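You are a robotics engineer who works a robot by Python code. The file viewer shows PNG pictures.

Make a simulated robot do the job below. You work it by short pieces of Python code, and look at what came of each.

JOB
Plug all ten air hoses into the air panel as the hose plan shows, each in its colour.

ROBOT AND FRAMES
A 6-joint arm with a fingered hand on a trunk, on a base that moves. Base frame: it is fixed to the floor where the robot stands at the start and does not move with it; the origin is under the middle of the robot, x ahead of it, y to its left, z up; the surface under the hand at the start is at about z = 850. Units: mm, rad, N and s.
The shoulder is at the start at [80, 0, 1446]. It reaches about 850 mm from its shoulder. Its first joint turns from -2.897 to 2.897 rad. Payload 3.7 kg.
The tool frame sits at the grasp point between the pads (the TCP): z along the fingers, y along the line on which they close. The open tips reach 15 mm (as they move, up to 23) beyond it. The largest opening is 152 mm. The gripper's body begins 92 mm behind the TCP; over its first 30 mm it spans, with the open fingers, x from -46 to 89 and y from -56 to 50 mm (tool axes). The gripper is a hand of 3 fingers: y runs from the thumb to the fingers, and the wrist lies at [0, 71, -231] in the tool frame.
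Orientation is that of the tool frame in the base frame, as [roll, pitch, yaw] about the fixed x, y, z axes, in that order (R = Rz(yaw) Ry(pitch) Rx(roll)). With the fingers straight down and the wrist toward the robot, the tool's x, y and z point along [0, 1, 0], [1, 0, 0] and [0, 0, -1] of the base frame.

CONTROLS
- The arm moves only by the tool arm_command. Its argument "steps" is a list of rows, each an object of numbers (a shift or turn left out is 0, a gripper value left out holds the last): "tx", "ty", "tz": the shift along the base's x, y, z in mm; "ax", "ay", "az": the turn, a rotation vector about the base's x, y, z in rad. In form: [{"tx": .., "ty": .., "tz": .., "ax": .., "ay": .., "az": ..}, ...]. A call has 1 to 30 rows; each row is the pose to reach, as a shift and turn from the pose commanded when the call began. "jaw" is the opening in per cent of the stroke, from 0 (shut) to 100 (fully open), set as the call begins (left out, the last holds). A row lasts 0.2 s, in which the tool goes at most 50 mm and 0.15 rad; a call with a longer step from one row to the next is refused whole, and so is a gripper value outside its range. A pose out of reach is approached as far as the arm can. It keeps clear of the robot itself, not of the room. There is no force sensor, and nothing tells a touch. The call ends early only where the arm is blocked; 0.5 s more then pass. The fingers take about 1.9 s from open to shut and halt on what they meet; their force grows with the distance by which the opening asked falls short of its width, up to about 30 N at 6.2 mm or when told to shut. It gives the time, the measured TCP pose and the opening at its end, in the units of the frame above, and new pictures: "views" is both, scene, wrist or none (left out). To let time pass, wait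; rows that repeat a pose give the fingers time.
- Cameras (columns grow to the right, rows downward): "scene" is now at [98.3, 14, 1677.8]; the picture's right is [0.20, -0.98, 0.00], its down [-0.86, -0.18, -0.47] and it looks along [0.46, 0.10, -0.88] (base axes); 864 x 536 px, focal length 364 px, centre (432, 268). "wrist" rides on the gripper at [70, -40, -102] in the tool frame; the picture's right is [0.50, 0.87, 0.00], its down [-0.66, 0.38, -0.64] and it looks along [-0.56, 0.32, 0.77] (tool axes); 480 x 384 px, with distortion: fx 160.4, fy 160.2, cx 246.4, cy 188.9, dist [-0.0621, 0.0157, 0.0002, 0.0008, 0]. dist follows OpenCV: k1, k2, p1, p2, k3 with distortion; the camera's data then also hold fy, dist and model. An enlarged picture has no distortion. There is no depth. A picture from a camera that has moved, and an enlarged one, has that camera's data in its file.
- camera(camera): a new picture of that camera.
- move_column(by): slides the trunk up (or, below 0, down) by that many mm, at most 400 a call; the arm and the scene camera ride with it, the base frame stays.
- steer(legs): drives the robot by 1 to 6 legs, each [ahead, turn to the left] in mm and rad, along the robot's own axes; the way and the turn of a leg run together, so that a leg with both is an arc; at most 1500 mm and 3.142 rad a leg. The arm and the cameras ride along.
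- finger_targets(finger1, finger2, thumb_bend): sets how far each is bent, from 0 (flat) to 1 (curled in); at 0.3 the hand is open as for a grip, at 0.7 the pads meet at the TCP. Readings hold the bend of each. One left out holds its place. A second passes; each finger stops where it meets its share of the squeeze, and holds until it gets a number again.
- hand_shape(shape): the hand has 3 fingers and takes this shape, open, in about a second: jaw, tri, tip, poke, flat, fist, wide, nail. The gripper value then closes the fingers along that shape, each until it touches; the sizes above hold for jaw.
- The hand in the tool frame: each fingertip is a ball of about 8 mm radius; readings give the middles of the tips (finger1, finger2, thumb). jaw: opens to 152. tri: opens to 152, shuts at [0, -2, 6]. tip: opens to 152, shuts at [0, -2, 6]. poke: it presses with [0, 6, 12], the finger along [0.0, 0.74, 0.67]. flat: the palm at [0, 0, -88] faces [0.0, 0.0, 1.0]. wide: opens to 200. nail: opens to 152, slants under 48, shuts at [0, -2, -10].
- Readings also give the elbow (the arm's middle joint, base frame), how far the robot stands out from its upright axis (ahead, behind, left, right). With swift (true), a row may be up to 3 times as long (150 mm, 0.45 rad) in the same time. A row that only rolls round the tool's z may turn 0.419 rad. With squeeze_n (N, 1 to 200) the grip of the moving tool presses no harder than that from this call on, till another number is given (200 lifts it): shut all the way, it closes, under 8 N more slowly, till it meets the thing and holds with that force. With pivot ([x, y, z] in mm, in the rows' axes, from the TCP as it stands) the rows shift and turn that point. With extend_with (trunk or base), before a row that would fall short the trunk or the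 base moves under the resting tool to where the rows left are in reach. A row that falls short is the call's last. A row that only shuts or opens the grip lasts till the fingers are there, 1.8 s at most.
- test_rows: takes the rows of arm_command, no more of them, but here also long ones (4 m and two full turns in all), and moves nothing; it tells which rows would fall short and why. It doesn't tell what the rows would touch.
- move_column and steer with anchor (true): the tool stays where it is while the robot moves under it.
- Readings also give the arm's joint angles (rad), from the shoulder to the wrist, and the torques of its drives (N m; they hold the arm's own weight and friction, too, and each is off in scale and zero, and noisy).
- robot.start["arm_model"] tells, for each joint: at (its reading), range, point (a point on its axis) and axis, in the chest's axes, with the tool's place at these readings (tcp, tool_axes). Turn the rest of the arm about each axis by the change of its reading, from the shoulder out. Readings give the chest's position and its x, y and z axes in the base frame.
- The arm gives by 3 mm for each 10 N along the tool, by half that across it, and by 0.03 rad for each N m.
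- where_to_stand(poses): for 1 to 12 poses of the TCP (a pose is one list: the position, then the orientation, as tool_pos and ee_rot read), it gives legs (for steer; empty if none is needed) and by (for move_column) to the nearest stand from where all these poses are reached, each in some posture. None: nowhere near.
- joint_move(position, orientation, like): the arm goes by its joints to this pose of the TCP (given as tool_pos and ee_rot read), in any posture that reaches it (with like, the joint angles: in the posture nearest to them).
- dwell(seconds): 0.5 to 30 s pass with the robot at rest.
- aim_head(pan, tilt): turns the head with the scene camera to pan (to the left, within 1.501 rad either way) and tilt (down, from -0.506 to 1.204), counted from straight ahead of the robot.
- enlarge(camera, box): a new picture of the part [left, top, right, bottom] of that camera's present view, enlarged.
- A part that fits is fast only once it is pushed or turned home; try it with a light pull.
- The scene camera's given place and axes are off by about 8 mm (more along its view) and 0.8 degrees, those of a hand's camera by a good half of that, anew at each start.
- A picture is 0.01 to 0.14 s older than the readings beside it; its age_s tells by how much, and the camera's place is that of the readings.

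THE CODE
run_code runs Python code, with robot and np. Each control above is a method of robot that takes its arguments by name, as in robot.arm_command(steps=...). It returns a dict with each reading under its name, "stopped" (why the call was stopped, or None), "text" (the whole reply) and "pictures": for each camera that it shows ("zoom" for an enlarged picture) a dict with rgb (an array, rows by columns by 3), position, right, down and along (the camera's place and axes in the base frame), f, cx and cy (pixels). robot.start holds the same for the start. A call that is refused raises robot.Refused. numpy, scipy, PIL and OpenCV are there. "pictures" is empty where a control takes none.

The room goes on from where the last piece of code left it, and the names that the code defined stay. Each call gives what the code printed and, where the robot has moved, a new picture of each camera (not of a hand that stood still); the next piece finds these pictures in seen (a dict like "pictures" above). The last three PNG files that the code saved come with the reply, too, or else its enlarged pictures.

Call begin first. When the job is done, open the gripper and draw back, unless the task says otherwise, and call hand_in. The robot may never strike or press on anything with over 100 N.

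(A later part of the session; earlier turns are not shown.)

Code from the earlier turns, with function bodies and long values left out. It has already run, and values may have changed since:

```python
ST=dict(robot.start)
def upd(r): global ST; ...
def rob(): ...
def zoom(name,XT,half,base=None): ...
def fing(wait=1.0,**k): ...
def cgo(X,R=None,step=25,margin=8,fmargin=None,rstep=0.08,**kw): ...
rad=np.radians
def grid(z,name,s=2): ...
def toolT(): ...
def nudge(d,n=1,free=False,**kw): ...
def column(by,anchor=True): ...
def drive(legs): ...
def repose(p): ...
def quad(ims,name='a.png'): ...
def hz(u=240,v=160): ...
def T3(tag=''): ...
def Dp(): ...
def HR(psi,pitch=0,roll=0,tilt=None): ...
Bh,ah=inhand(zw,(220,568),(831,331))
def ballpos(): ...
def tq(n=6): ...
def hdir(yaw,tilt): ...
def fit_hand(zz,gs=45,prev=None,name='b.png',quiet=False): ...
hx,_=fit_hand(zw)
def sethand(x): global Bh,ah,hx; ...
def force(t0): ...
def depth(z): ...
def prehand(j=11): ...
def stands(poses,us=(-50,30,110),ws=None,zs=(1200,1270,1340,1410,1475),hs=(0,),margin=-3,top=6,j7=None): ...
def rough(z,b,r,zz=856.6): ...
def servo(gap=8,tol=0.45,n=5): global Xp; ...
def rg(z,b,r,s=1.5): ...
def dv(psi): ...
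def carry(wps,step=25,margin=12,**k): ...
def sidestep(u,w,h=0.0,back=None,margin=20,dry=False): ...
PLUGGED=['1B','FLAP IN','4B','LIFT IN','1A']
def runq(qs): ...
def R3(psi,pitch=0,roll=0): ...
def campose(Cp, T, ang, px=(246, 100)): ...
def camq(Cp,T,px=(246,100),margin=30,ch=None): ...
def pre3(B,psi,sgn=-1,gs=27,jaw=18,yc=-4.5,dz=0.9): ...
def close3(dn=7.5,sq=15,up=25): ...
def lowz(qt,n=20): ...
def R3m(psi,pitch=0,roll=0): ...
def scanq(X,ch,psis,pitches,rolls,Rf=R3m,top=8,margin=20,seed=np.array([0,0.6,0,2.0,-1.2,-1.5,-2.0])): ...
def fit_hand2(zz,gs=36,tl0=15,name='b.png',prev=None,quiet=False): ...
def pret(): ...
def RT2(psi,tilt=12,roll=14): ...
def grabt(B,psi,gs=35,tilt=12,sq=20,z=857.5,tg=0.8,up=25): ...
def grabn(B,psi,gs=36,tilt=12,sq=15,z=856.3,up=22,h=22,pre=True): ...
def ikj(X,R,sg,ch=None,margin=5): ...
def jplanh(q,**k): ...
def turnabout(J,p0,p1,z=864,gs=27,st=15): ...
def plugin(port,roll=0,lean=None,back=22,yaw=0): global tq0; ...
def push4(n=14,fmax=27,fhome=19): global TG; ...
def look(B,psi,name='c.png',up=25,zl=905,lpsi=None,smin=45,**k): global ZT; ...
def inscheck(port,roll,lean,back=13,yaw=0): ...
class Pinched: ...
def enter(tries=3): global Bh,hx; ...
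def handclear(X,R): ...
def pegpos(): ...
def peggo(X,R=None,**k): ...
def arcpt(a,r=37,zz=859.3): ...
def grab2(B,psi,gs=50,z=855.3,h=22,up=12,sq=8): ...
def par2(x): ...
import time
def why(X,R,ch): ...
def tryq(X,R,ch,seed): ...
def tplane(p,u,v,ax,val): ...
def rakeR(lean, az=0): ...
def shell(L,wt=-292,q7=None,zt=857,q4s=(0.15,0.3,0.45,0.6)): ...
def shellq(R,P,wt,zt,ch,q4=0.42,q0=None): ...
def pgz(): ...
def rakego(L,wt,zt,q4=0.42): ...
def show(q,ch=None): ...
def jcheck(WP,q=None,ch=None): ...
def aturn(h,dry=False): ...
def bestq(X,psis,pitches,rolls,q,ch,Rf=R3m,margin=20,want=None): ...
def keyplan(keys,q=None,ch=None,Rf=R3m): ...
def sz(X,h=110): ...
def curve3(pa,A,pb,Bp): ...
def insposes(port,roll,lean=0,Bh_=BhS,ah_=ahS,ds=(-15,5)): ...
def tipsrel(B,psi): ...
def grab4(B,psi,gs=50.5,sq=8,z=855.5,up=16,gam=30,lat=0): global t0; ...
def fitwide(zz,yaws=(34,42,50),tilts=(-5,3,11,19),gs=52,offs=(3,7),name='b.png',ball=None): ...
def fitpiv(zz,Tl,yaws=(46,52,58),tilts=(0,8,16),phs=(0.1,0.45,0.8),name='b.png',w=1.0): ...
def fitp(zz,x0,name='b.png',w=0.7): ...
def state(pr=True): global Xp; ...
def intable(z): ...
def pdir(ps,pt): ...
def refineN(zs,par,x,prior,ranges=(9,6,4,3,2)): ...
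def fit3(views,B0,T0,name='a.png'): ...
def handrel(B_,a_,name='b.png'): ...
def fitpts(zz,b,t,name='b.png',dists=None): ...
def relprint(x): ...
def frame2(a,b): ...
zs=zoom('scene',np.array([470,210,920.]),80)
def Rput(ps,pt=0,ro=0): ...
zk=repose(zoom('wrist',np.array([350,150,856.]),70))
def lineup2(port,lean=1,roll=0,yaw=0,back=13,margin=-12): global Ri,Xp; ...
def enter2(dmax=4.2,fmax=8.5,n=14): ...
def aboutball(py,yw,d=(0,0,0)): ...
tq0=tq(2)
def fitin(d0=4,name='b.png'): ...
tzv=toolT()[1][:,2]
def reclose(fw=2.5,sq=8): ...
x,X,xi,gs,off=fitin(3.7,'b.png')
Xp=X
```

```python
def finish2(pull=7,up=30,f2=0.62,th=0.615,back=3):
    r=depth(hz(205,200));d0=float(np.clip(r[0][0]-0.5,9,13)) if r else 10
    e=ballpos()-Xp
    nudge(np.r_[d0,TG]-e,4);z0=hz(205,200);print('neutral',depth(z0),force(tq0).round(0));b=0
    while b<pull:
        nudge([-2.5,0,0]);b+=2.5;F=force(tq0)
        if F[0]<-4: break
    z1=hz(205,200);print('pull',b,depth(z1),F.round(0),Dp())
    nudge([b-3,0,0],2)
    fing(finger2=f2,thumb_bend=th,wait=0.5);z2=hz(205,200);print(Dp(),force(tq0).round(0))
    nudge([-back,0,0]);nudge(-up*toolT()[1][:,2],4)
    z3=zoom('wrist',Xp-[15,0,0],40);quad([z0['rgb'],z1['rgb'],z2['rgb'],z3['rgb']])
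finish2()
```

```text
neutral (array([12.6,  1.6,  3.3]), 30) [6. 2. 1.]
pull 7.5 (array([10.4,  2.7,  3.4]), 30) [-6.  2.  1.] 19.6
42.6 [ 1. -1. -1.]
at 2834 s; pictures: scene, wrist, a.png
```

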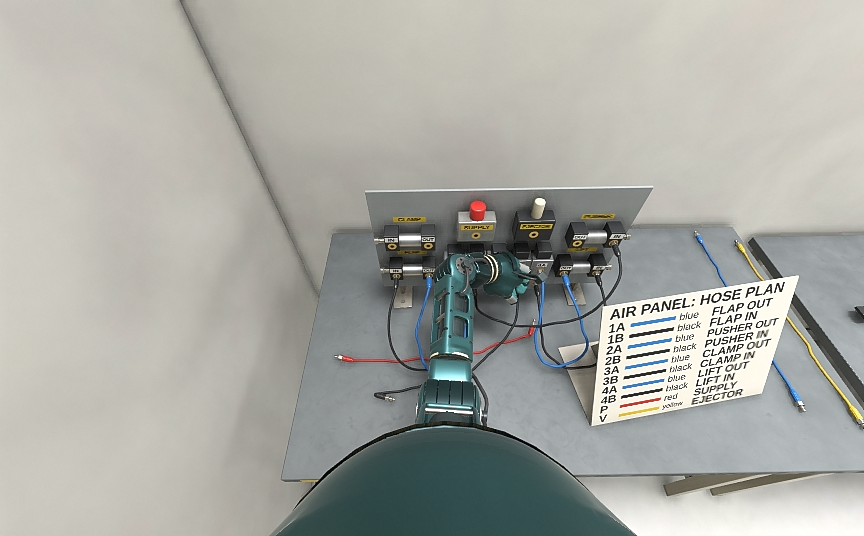

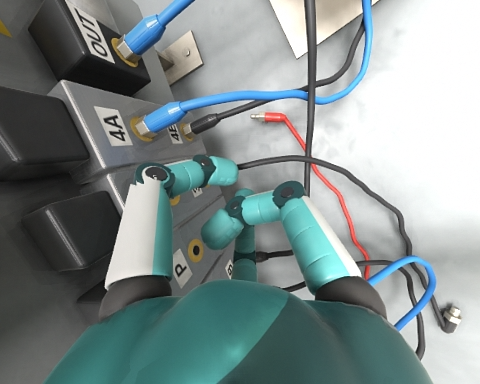

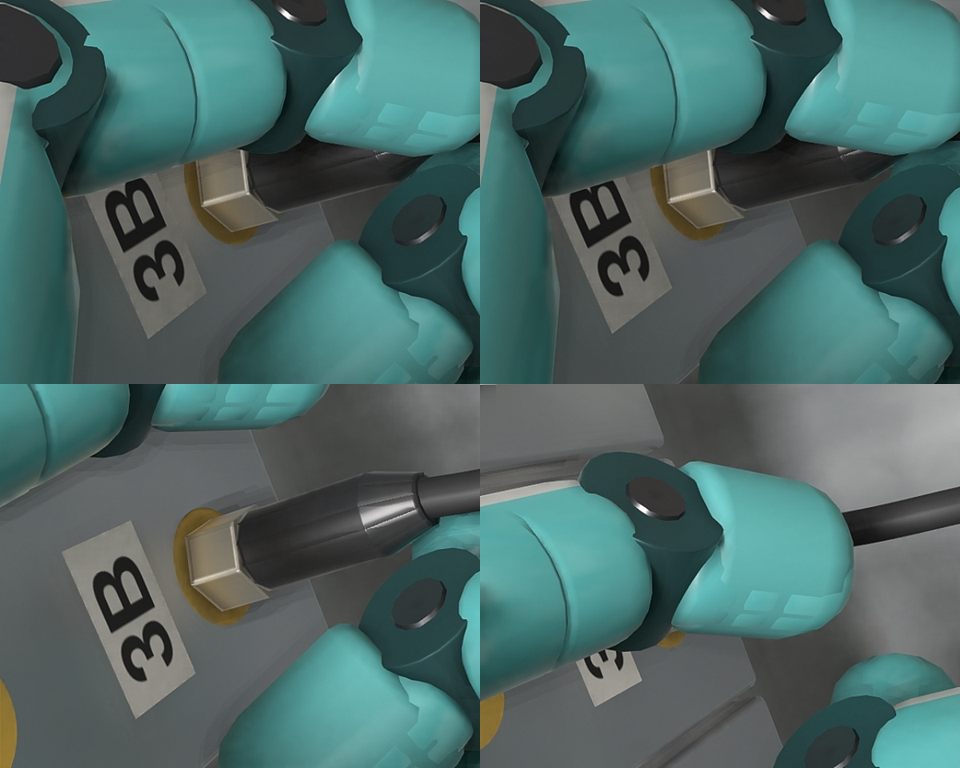

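```python
PLUGGED.append('3B');nudge(-35*toolT()[1][:,2]+[-15,0,10],4)
carry([((470,215,1070),-15,0,-20),((400,200,1050),-45,0,-5)],margin=8);prehand(14)
zs=zoom('scene',np.array([380,400,870.]),110);grid(zs,'c.png',1)
```

```text
Traceback (most recent call last):
  File "code484", line 2, in <module>
    carry([((470,215,1070),-15,0,-20),((400,200,1050),-45,0,-5)],margin=8);prehand(14)
    ~~~~~^^^^^^^^^^^^^^^^^^^^^^^^^^^^^^^^^^^^^^^^^^^^^^^^^^^^^^^^^^^^^^^^^
  File "code133", line 28, in carry
    pl=carryplan(wps,margin=margin,**k);A=pin();poses=[]
AssertionError: ('no way to', array([ 400.,  200., 1050.]), -45)
at 2835 s; pictures: scene, wrist
```

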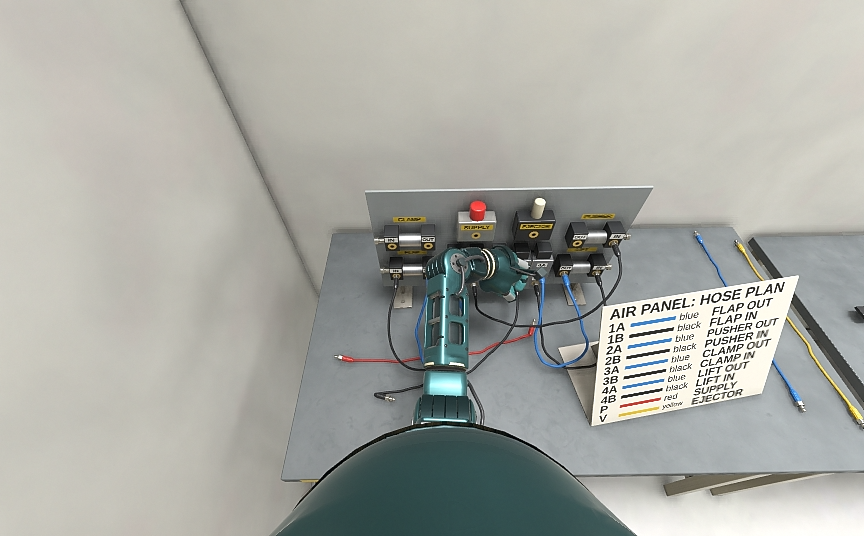

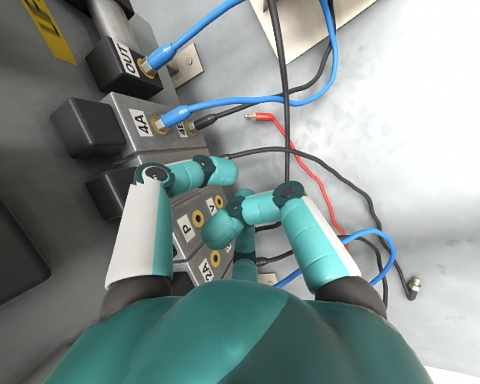

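```python
carry([((470,215,1070),-15,0,-20)],margin=8);prehand(14)
zs=zoom('scene',np.array([380,420,870.]),70);grid(zs,'c.png',1)
```

```text
[([470.0, 215.0, 1070.0], -15, 0, -20, 0.29)] [ 0.03  0.38  0.    1.71 -1.01 -1.71 -2.29]
32.9 2840.2 27.3 [1.0, 0.7, 0.56] [[-18.2, -9.7, -46.3], [-15.9, 9.7, -9.5], [-0.1, -19.2, -9.7]]
at 2840 s; pictures: scene, wrist, c.png
```

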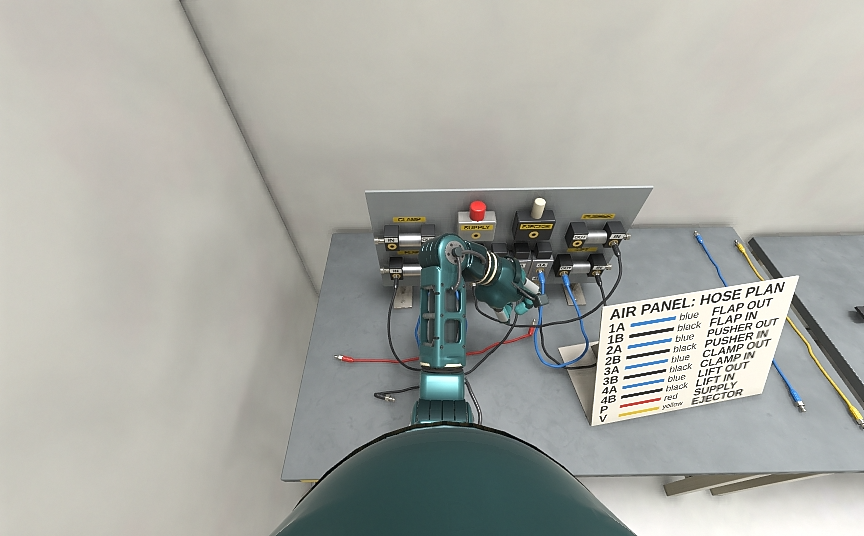

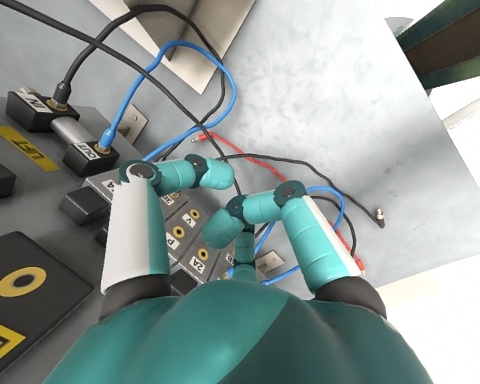

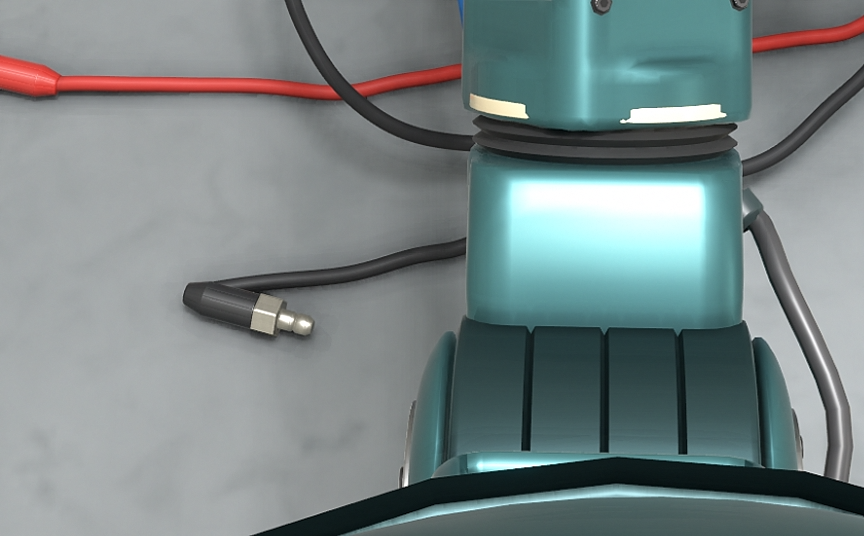

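```python
B,psi=rough(zs,(303,325),(186,293))
HB=[([400,40,850],[619,490,1015])]
Xl=np.array([365,500,925.]);b=ikj(Xl,HR(-60,0,0,0),-1);print(b)
b2=ikj(Xl,HR(-30,0,0,0),-1);print(b2)
```

```text
rough [364.  469.  856.6] -105.8 47.0
None
None
at 2840 s; pictures: none, as the robot has not moved
```

```python
J=B-47.7*dv(psi);print(J)
BhS=np.array([-38.5,-24.8,-9.]);ahS=hdir(rad(35),rad(-4))
poses=[(J+10*dv(rad(35))+[0,0,0],HR(35,0,0,0)),(J+10*dv(rad(35))+[0,0,50],HR(35,0,0,0))]+insposes('CLAMP IN',0,0,BhS,ahS,(-15,0))
t_=time.time()
with Pinched():
    o=stands(poses,us=(-120,-70,-20,30),ws=(200,270,340,410),zs=(1390,1430,1470),hs=(0,),j7=-1,top=10,margin=-10)
print(time.time()-t_)
```

```text
[376.915 514.952 856.6  ]
(np.float64(0.44), -120, 410, 0, 1430, array([-0.37,  0.25,  0.  ,  1.34, -0.54, -1.12, -2.22]))
(0.37, -120, 410, 0, 1390, array([-0.37,  0.25,  0.  ,  1.5 , -0.51, -1.26, -2.3 ]))
(np.float64(0.37), -70, 270, 0, 1470, array([-0.74,  0.4 ,  0.  ,  0.95, -0.71, -1.15, -1.73]))
(0.36, -70, 410, 0, 1470, array([-0.42,  0.12,  0.  ,  1.36, -0.59, -1.06, -2.1 ]))
(0.34, -70, 340, 0, 1470, array([-0.59,  0.24,  0.  ,  1.2 , -0.66, -1.13, -1.92]))
(np.float64(0.29), -120, 410, 0, 1470, array([-0.37,  0.28,  0.  ,  1.14, -0.59, -0.98, -2.11]))
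(0.28, -70, 270, 0, 1430, array([-0.74,  0.36,  0.  ,  1.18, -0.66, -1.29, -1.86]))
(0.27, -70, 410, 0, 1430, array([-0.42,  0.11,  0.  ,  1.53, -0.55, -1.19, -2.2 ]))
(0.26, -70, 340, 0, 1430, array([-0.59,  0.21,  0.  ,  1.39, -0.62, -1.26, -2.02]))
(0.25, -20, 200, 0, 1470, array([-0.94,  0.48,  0.  ,  0.81, -0.73, -1.23, -1.54]))
6.388258457183838
at 2840 s; pictures: none, as the robot has not moved
```

```python
drive([[-85,0.0]]);column(1440-ST['chest position'][2]);print(rob().round(2))
b=ikj(np.array([375,500,935.]),HR(-50,0,0,0),-1);print(b)
jplanh(b[1],margin=25)
zk=repose(zoom('wrist',(B+J)/2,60));grid(zk,'c.png',1.5)
```

```text
[-109.27  367.74    0.01]
None
Traceback (most recent call last):
  File "code488", line 3, in <module>
    jplanh(b[1],margin=25)
           ~^^^
TypeError: 'NoneType' object is not subscriptable
at 2843 s; pictures: scene, wrist
```

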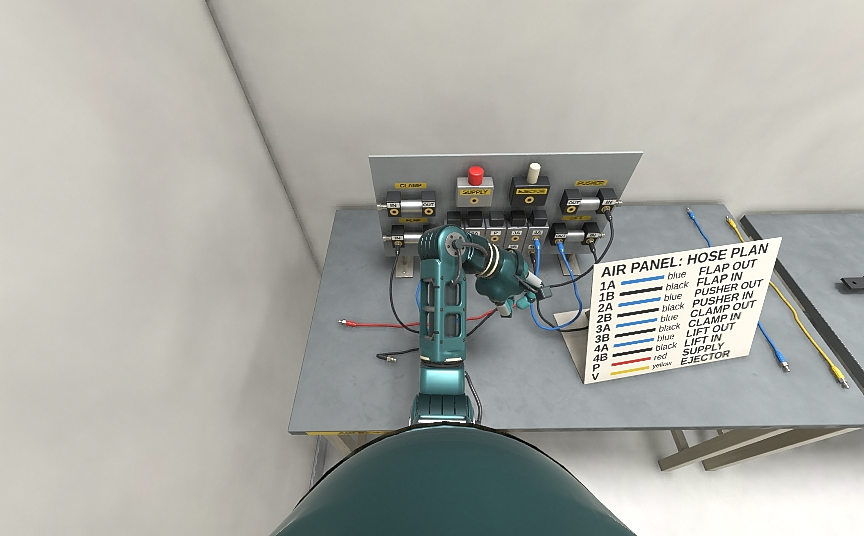

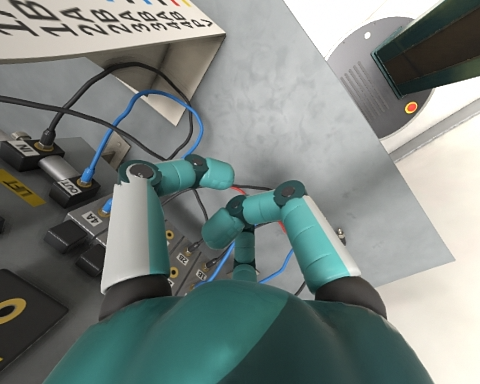

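```python
b=ikj(np.array([392,545,945.]),HR(10,0,0,0),-1);print(b)
jplanh(b[1],margin=20);upd(robot.dwell(seconds=0.5))
zk=repose(zoom('wrist',(B+J)/2,45));grid(zk,'c.png',1.5);print(fit_table2(zk,B,psi,'b.png'))
```

```text
(0.36, array([-0.55 ,  0.422,  0.   ,  1.367, -0.692, -1.649, -1.819]))
table fit [361.4 467.7 856.5] psi -106.7 pitch 3.0 score 68
(array([361.419, 467.665, 856.524]), np.float64(-1.8626523108913526), 68.2035463996591)
at 2850 s; pictures: scene, wrist, c.png, b.png
```

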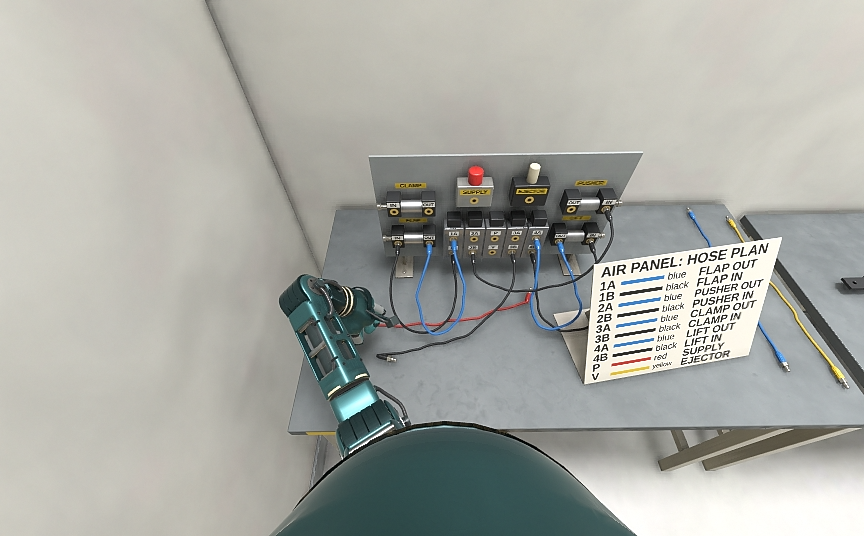

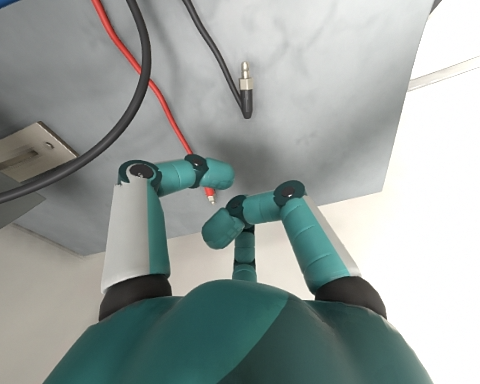

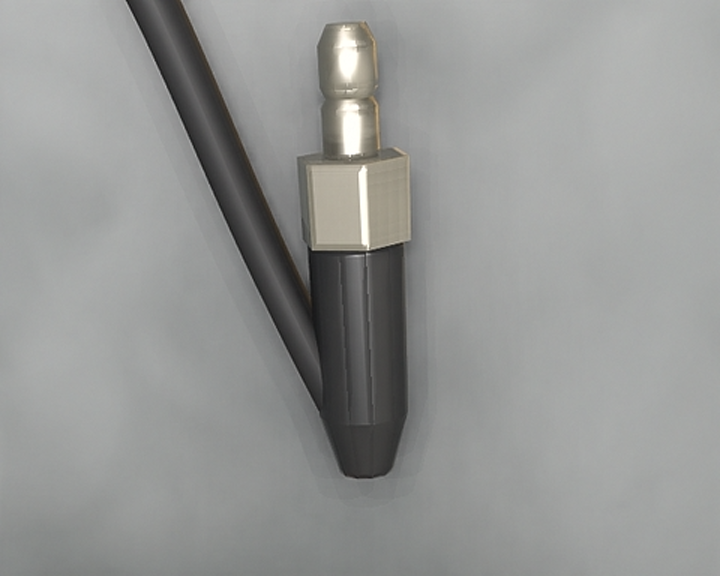

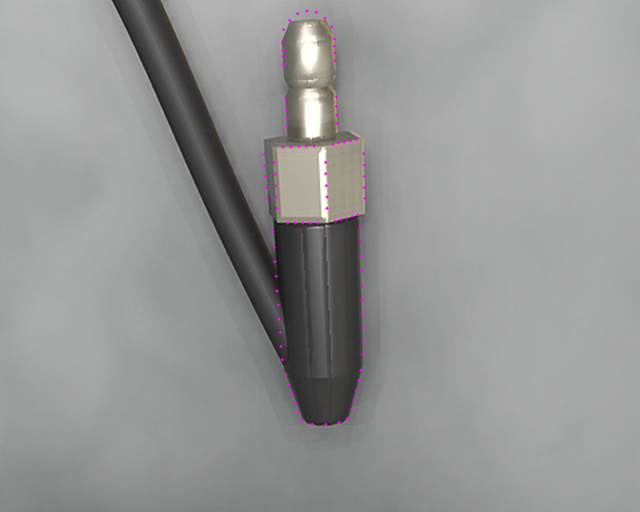

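```python
B=np.array([361.4,467.7,856.5]);psi=rad(-106.7);J=B-47.7*dv(psi)
t=fing(finger1=1,finger2=0.47,thumb_bend=0.95);print(t)
Rp=HR(10,0,0,0)
def pp(a,r,z=859.3): X=J+r*dv(rad(a));X[2]=z;return X
peggo(pp(-96,63,900),Rp);peggo(pp(-96,63,866),Rp,step=9,fmargin=0);peggo(pp(-96,63),Rp,step=4,fmargin=-3)
for a,r in ((-97,54),(-99,46),(-108,42),(-125,40),(-145,40),(-165,40),(-185,40),(-205,40)):
    peggo(pp(a,r),Rp,step=7,fmargin=-3)
z=zoom('wrist',J,80);grid(z,'c.png',1.5)
```

```text
[[-17.5  -9.7 -49.2]
 [-44.7  26.7   5.6]
 [  0.1  15.6 -18.2]]
at 2862 s; pictures: scene, wrist, c.png
```

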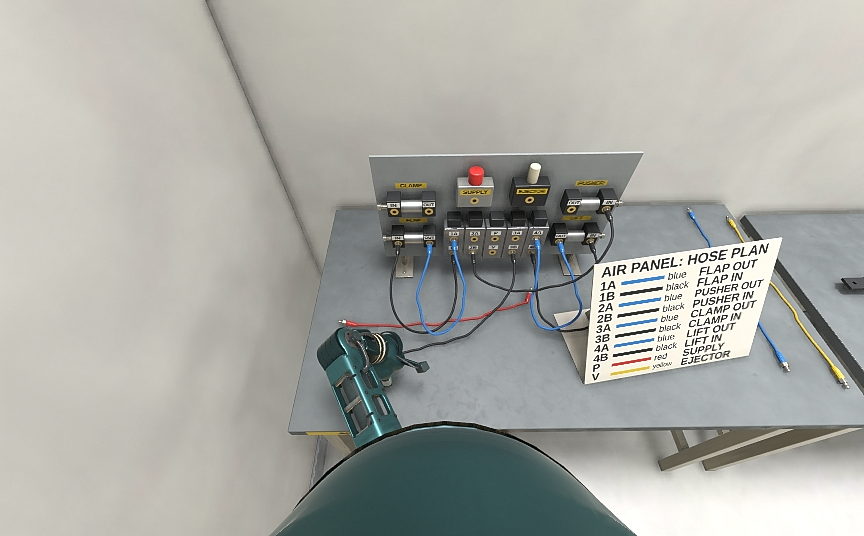

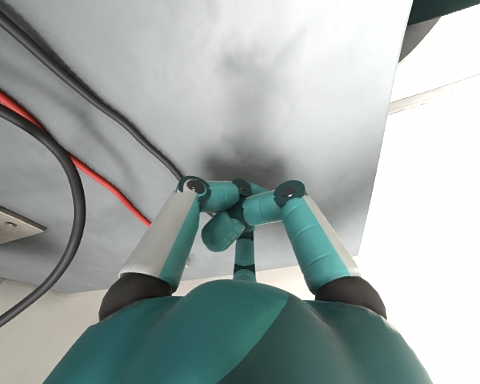

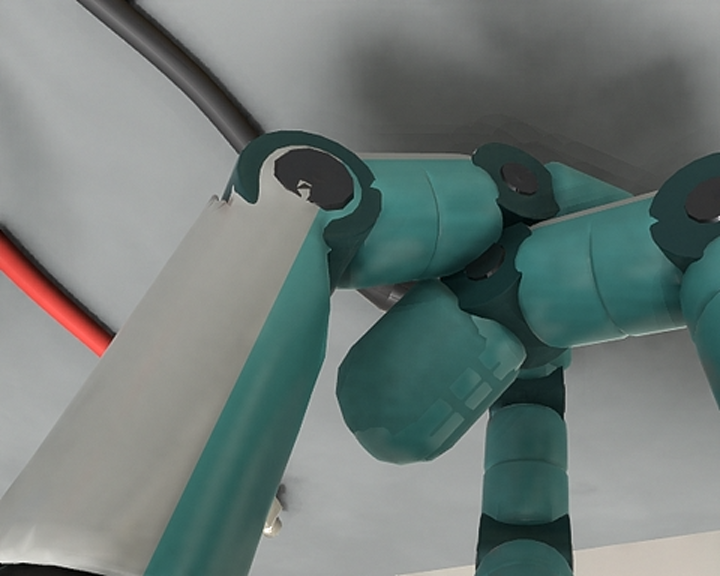

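```python
peggo(pp(-200,42,890),Rp,step=10,fmargin=-3);cgo([400,590,935],Rp);upd(robot.dwell(seconds=0.5))
zk=repose(zoom('wrist',J+[-10,20,0],60));grid(zk,'c.png',1.5)
```

```text
at 2866 s; pictures: scene, wrist, c.png
```

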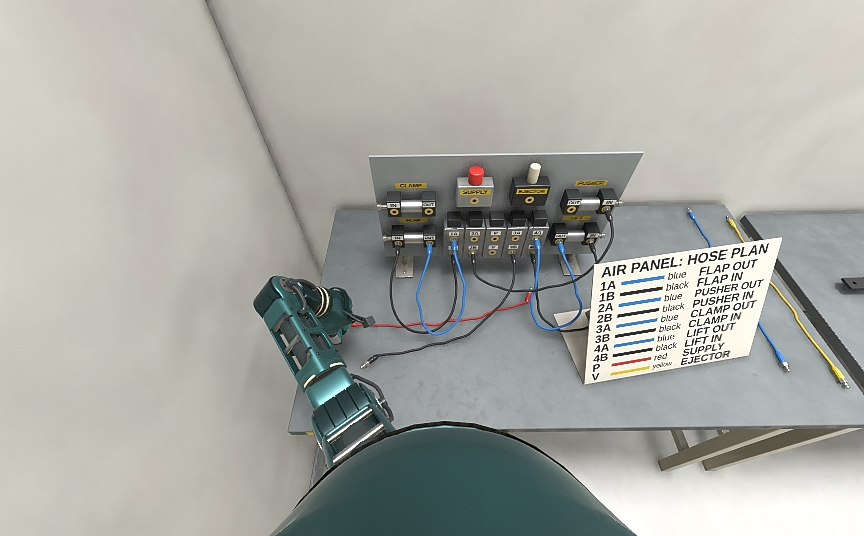

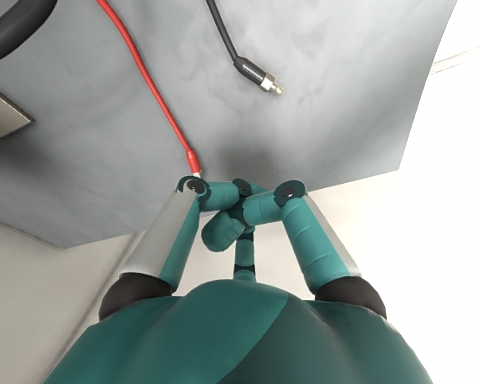

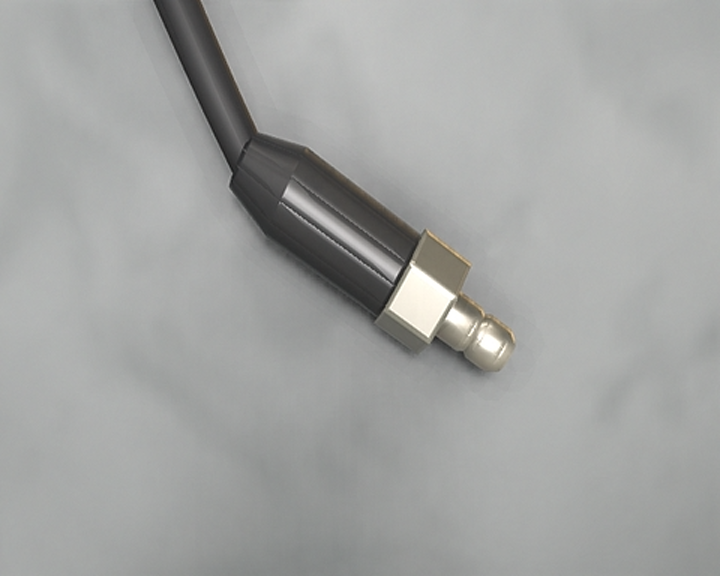

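```python
B,psi=rg(zk,(493,345),(243,155));B,psi,s=fit_table2(zk,B,psi,'b.png');J=B-47.7*dv(psi);print(J)
a0=np.degrees(psi)+32
peggo(pp(a0,38,900),Rp);peggo(pp(a0,38,866),Rp,step=9,fmargin=0);peggo(pp(a0,38),Rp,step=4,fmargin=-3)
for a in np.arange(a0-18,50,-17).tolist()+[50]:
    peggo(pp(a,38),Rp,step=7,fmargin=-3)
peggo(pp(56,40,890),Rp,step=10,fmargin=-3);cgo([425,585,935],Rp);upd(robot.dwell(seconds=0.5))
zk=repose(zoom('wrist',J+[20,10,0],55));grid(zk,'c.png',1.5)
```

```text
rough [344.8 546.9 856.6] 129.6 47.5
table fit [345.5 547.7 856.5] psi 129.2 pitch 2.5 score 65
[375.668 510.739 856.514]
at 2879 s; pictures: scene, wrist, b.png, c.png
```

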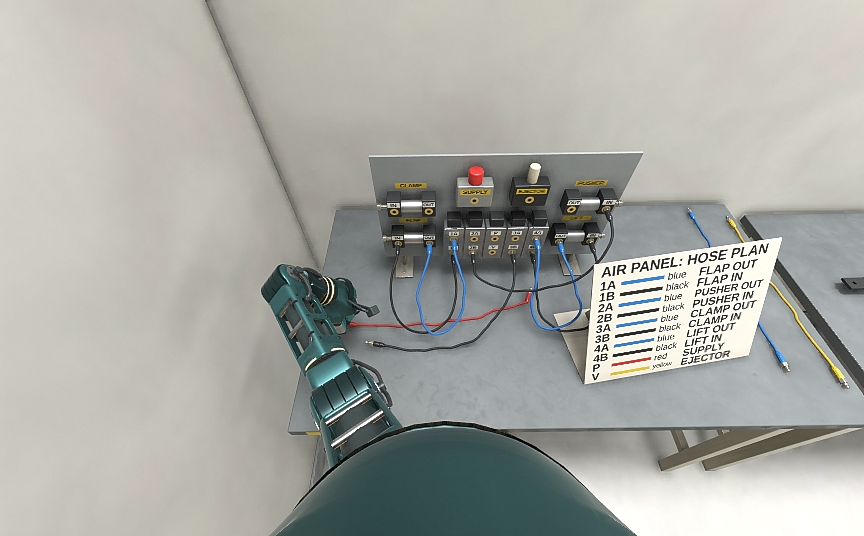

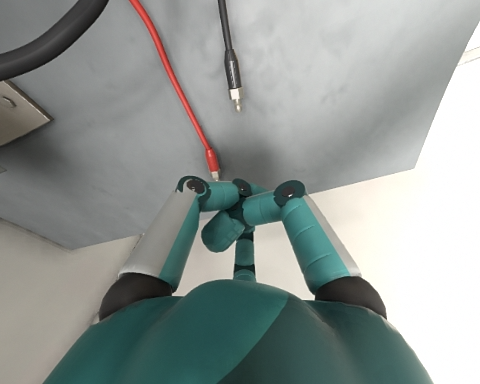

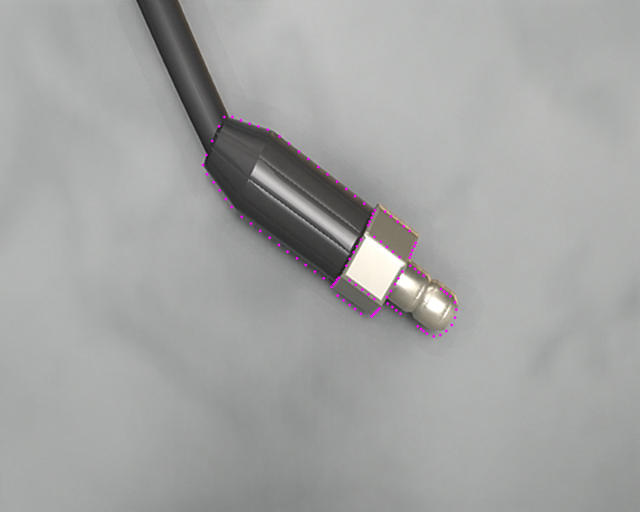

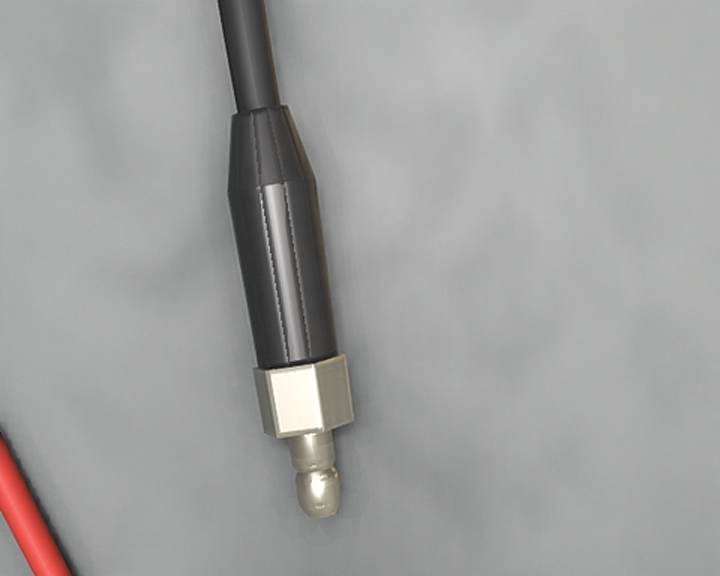

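```python
B,psi=rg(zk,(319,492),(260,108));B,psi,s=fit_table2(zk,B,psi,'b.png');prehand(14)
G=B-39.5*dv(psi);ps_=np.degrees(psi)
poses=[(G,HR(ps_,0,0,0)),(G+[0,0,50],HR(ps_,0,0,0))]+insposes('CLAMP IN',0,-4,BhS,ahS,(-15,0))
with Pinched():
    o=stands(poses,us=(-70,-20,30,80),ws=(80,140,200,260),zs=(1390,1430,1470),hs=(0,),j7=-1,top=8,margin=-20)
```

```text
rough [411.9 543.3 856.6] 78.2 47.3
table fit [412.1 544.  856.2] psi 78.4 pitch 2.1 score 68
33.9 2882.0 28.1 [1.0, 0.7, 0.56] [[-19.6, -10.9, -48.6], [-16.8, 10.4, -10.6], [0.0, -19.0, -10.1]]
(0.25, -20, 200, 0, 1470, array([-0.79,  0.31,  0.  ,  1.09, -0.41, -0.8 , -2.48]))
(0.18, -20, 260, 0, 1470, array([-0.67,  0.18,  0.  ,  1.29, -0.3 , -0.82, -2.66]))
(0.16, -70, 260, 0, 1430, array([-0.59,  0.28,  0.  ,  1.29, -0.22, -0.9 , -2.8 ]))
(0.16, -20, 200, 0, 1430, array([-0.79,  0.28,  0.  ,  1.29, -0.36, -0.96, -2.56]))
(0.15, 30, 140, 0, 1470, array([-0.98,  0.37,  0.  ,  1.  , -0.55, -0.86, -2.23]))
(0.13, -70, 260, 0, 1390, array([-0.59,  0.28,  0.  ,  1.45, -0.2 , -1.05, -2.84]))
(0.11, 80, 80, 0, 1470, array([-1.15,  0.5 ,  0.  ,  0.78, -0.66, -0.88, -1.98]))
(0.1, -20, 260, 0, 1430, array([-0.67,  0.15,  0.  ,  1.47, -0.27, -0.97, -2.72]))
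at 2882 s; pictures: scene, wrist, b.png
```

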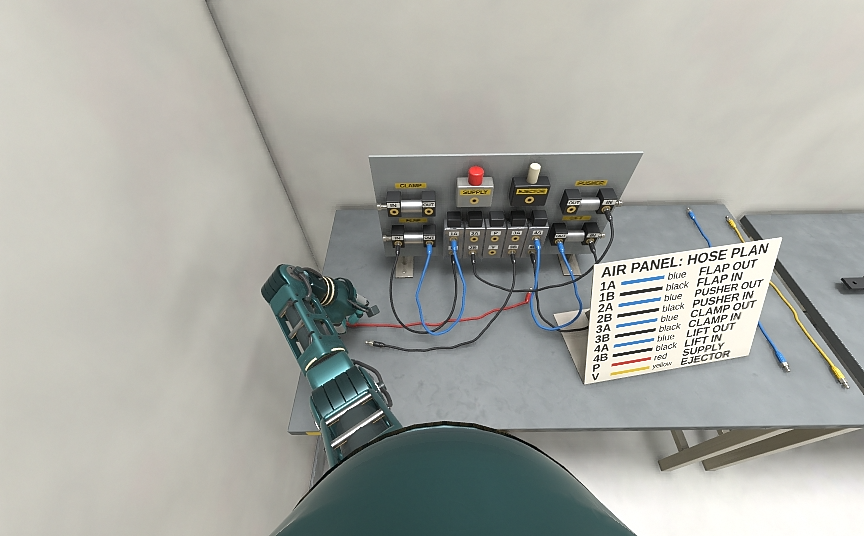

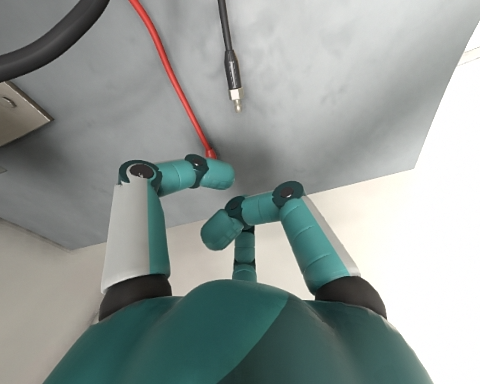

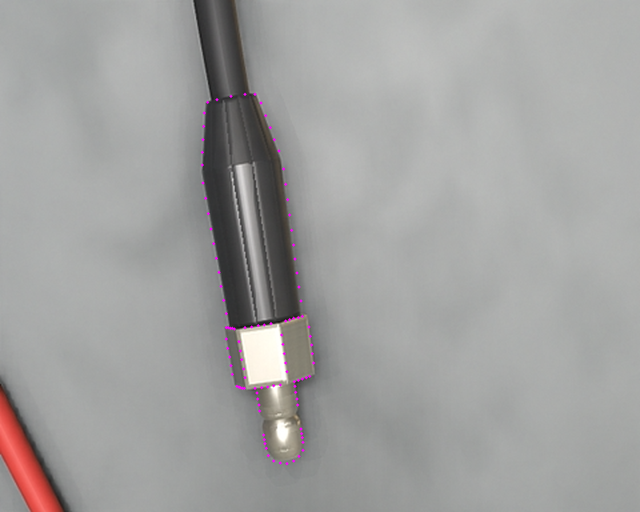

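```python
cgo([400,530,945],HR(40,5,0,0));column(1466-ST['chest position'][2])
sidestep(-20,210,0.0)
cgo([385,540,930],HR(70,0,0,0),rstep=0.1)
B,psi=look(B,psi,up=12,lpsi=rad(55))
```

```text
rob [-16.07 208.58   0.03] hand [397. 535. 945.] None
table fit [410.2 543.2 856.7] psi 78.7 pitch 1.2 score 79
at 2910 s; pictures: scene, wrist, c.png
```

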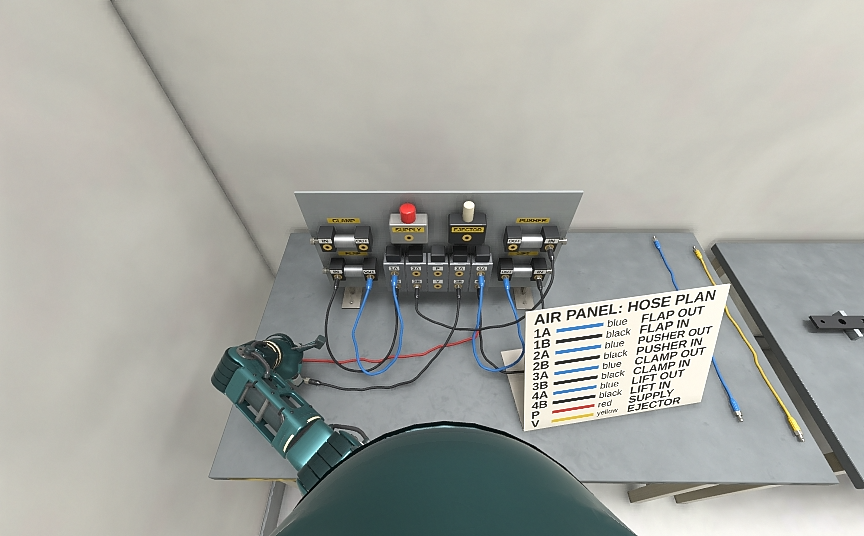

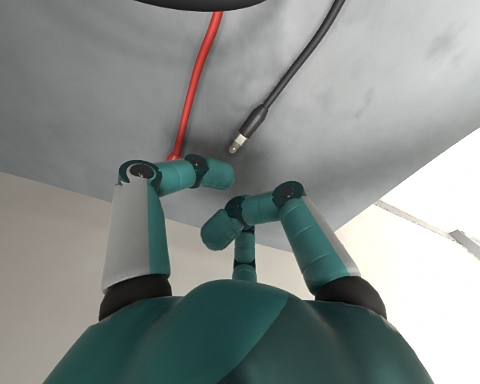

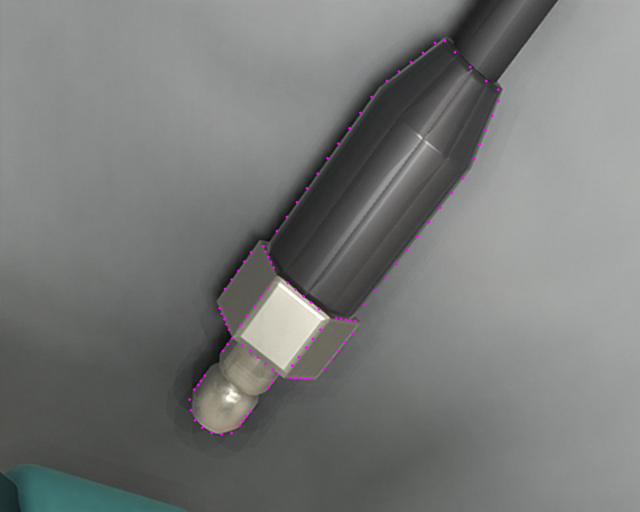

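```python
s=grabn(B,psi,gs=39.5,tilt=0,sq=15,z=856.7,up=22,h=25,pre=False);print(Dp());assert s>35 and Dp()>22
carry([((345,470,900),82,0,0),((345,470,1000),72,15,0),((400,475,1090),45,15,0)],margin=10)
T3(Dp());s=fit_hand2(hz(218,192),39,0,prev=hx)
```

```text
dz [ 1.1 -0.3  2.8]
25.6 2913.8 4.4 [0.83, 0.71, 0.6] [[-5.7, -2.7, -19.1], [-13.8, 7.9, -8.8], [-0.3, -13.9, -8.9]]
24.9 2914.7 2.2 [0.86, 0.72, 0.6] [[-11.9, -6.7, -22.3], [-13.5, 8.0, -9.5], [0.4, -12.6, -10.9]]
24.6 2917.4 24.5 [0.99, 0.72, 0.94] [[-18.9, -11.2, -46.0], [-13.5, 8.0, -9.5], [0.4, -12.2, -11.2]]
hand fit [-37.5 -22.4  -7.4] yaw 33.3 tilt -2.3 gs 36.8 off [-0.2 -0.1  4.4] score 50
24.6
[([345.0, 470.0, 900.0], 82, 0, 0, 0.35), ([345.0, 470.0, 1000.0], 72, 15, 0, 0.41), ([400.0, 475.0, 1090.0], 45, 15, 0, 0.35)] [-0.79  0.23  0.    2.09 -0.61 -1.66 -2.25]
24.6 2920.7 25.1 [0.99, 0.72, 0.94] [[-18.9, -11.2, -46.0], [-13.5, 8.0, -9.5], [0.4, -12.2, -11.2]]
hand fit [-38.  -21.8  -7.8] yaw 32.2 tilt -3.1 gs 36.9 off [-0.3 -0.1  4.6] score 52
at 2921 s; pictures: scene, wrist, a.png, b.png
```

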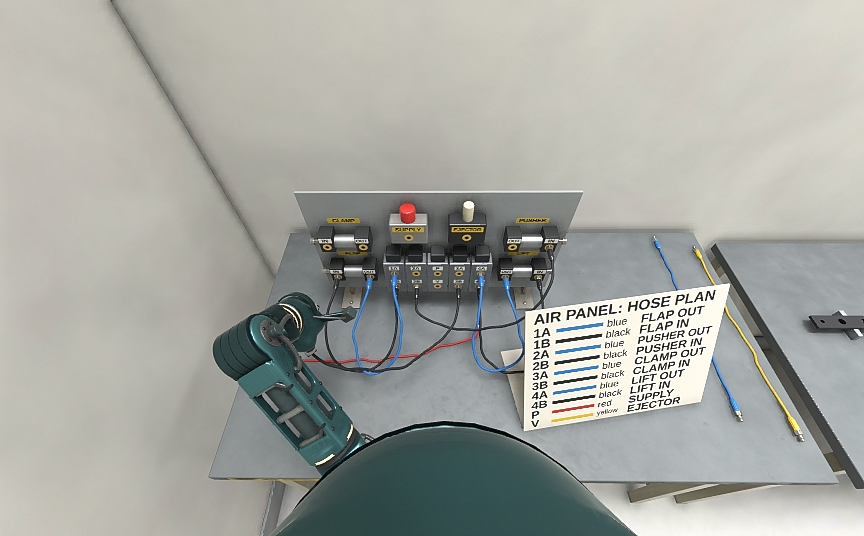

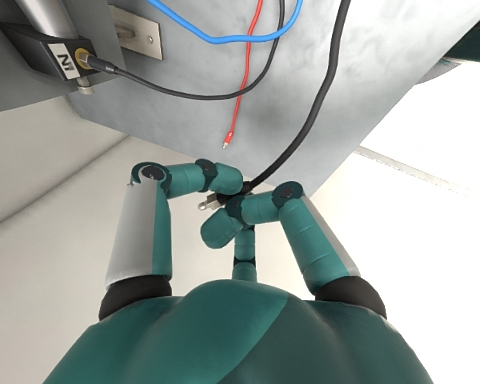

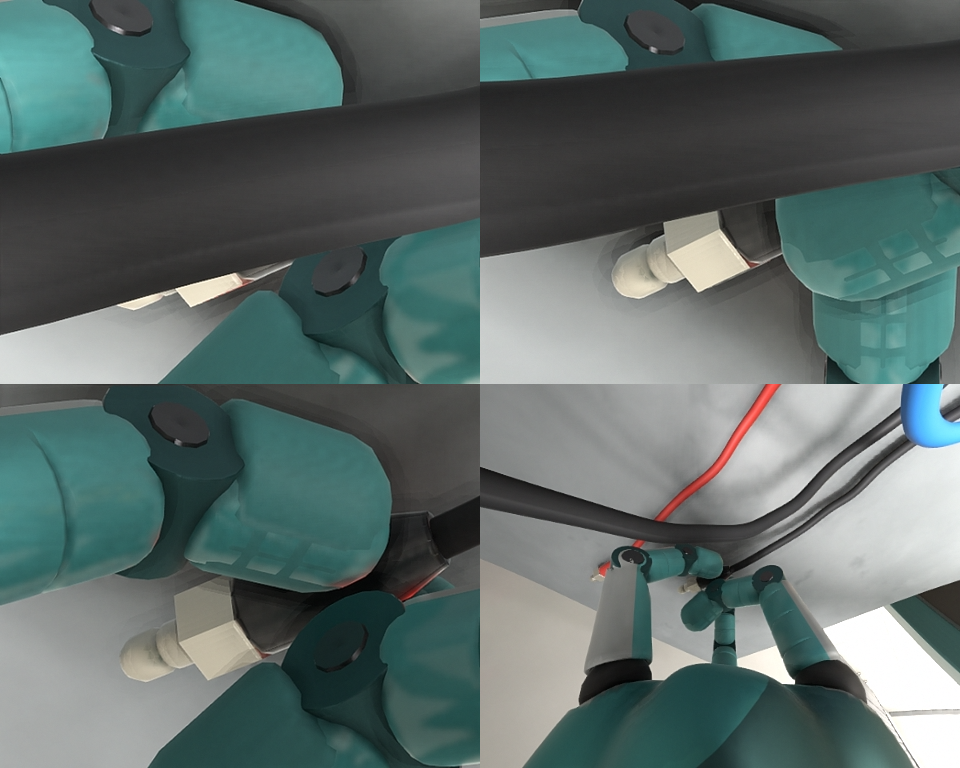

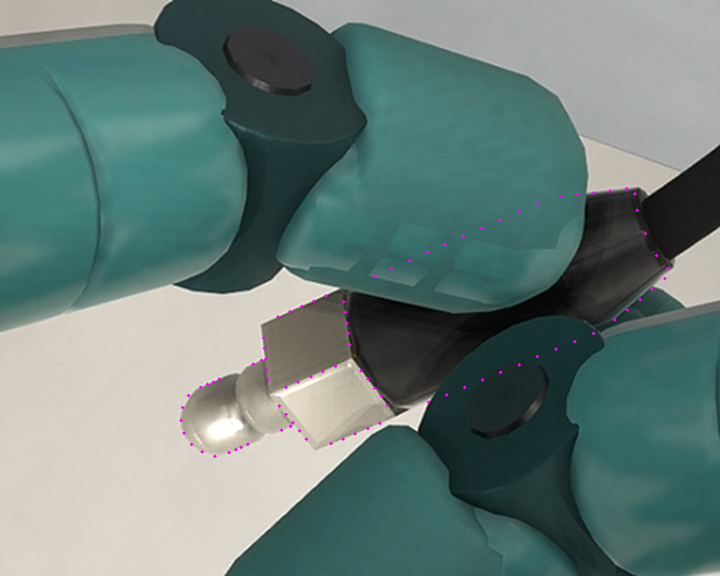

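```python
carry([((470,470,1115),20,8,0),((535,463,1112),3,0,0)],margin=10)
x,s=fit_hand(hz(218,192),prev=hx);sethand(x);print(np.round(ST['joint angles'],2))
le=np.degrees(np.arcsin(ah[2]))+0.5
lineup2('CLAMP IN',lean=le,roll=0,yaw=0,back=16);tq0=tq(2);ok=servo();print(ok,le)
x,s=fit_hand(hz(218,192),prev=hx)
```

```text
[([470.0, 470.0, 1115.0], 20, 8, 0, 0.12), ([535.0, 463.0, 1112.0], 3, 0, 0, 0.08)] [-0.6   0.82  0.    1.17 -0.75 -1.92 -1.81]
hand fit [-38.2 -21.5  -8.7] yaw 31.5 tilt -4.9 gs 36.8 off [-0.4 -0.2  4.8] score 48
[-0.61  0.82  0.    1.18 -0.76 -1.92 -1.82]
ring [ 617.4  460.8 1103.7] 72
hand fit [-37.8 -21.6  -9.2] yaw 31.9 tilt -4.9 gs 36.6 off [-0.3 -0.2  4.3] score 48
dir [ 1.   -0.    0.01]
servo err [ 0.4  0.2 -0.1]
True -4.394370978282476
hand fit [-38.2 -21.6  -9. ] yaw 31.8 tilt -5.4 gs 36.9 off [-0.5 -0.1  4.9] score 49
at 2928 s; pictures: scene, wrist, b.png
```

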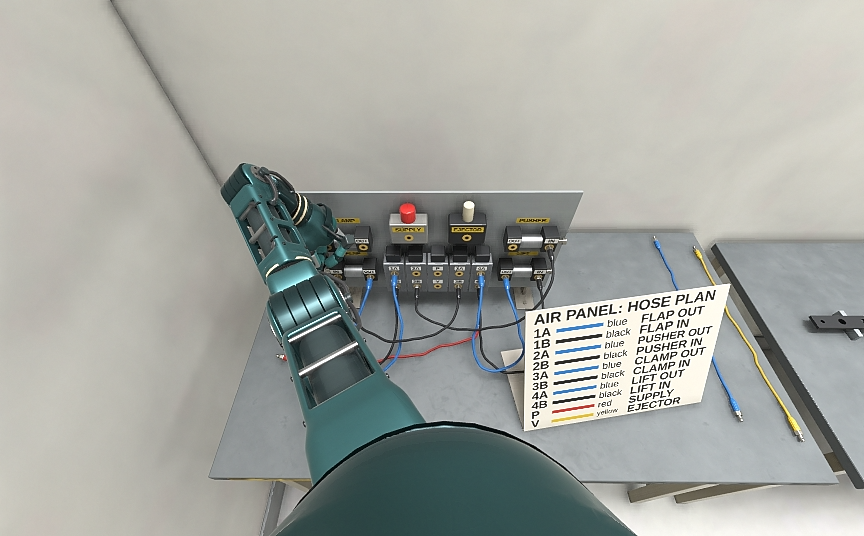

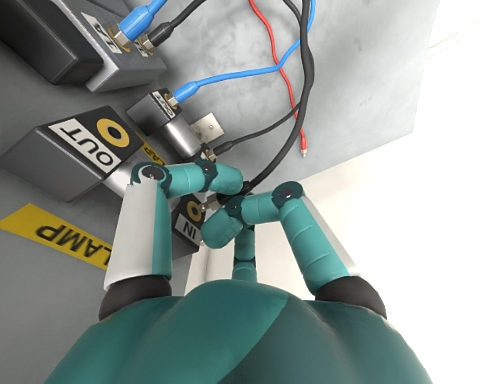

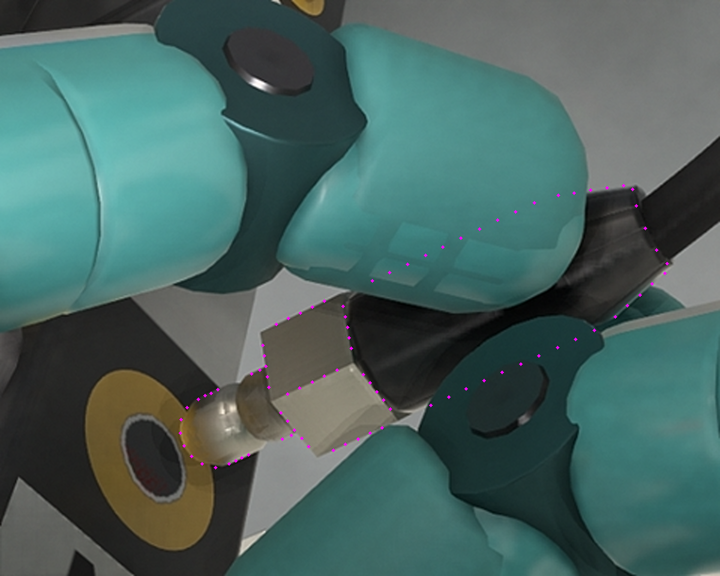

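```python
ok=enter2(dmax=4.0,fmax=9.5,n=16)
```

```text
-6.9 ([-8.0, -0.2, 0.1], 65) F [ 0. -0.  0.] slip 0.0 s0 24.6
-5.4 ([-6.2, -0.1, 0.7], 56) F [-0. -0.  1.] slip 0.0 s0 24.6
-3.9 ([-4.6, 0.9, 0.9], 50) F [-0. -0.  1.] slip -0.1 s44 24.6
-2.4 ([-2.7, 1.4, 1.7], 49) F [1. 1. 0.] slip 0.1 s47 24.6
-0.9 ([-1.7, 0.9, 1.1], 46) F [1. 0. 0.] slip 0.1 s46 24.6
0.6 ([-0.6, 1.1, 1.4], 41) F [2. 1. 1.] slip 0.0 s45 24.6
2.1 ([-0.1, 0.9, 1.6], 44) F [3. 1. 1.] slip 0.2 s44 24.6
3.6 ([0.5, 1.2, 1.7], 49) F [6. 0. 0.] slip 0.2 s41 23.9
5.1 ([1.4, 1.6, 1.4], 38) F [6. 0. 1.] slip 0.8 s40 23.9
6.6 ([2.8, 1.2, 1.4], 26) F [5. 1. 1.] slip 0.8 s36 23.9
8.1 ([4.2, 0.8, 0.9], 19) F [ 8. -0.  1.] slip 0.9 s37 23.9
9.6 ([4.7, 1.0, 0.7], 16) F [9. 0. 1.] slip 1.3 s37 23.9
11.1 ([6.1, 1.3, 0.8], 17) F [9. 1. 1.] slip 0.0 s18 23.9
at 2936 s; pictures: scene, wrist, a.png
```

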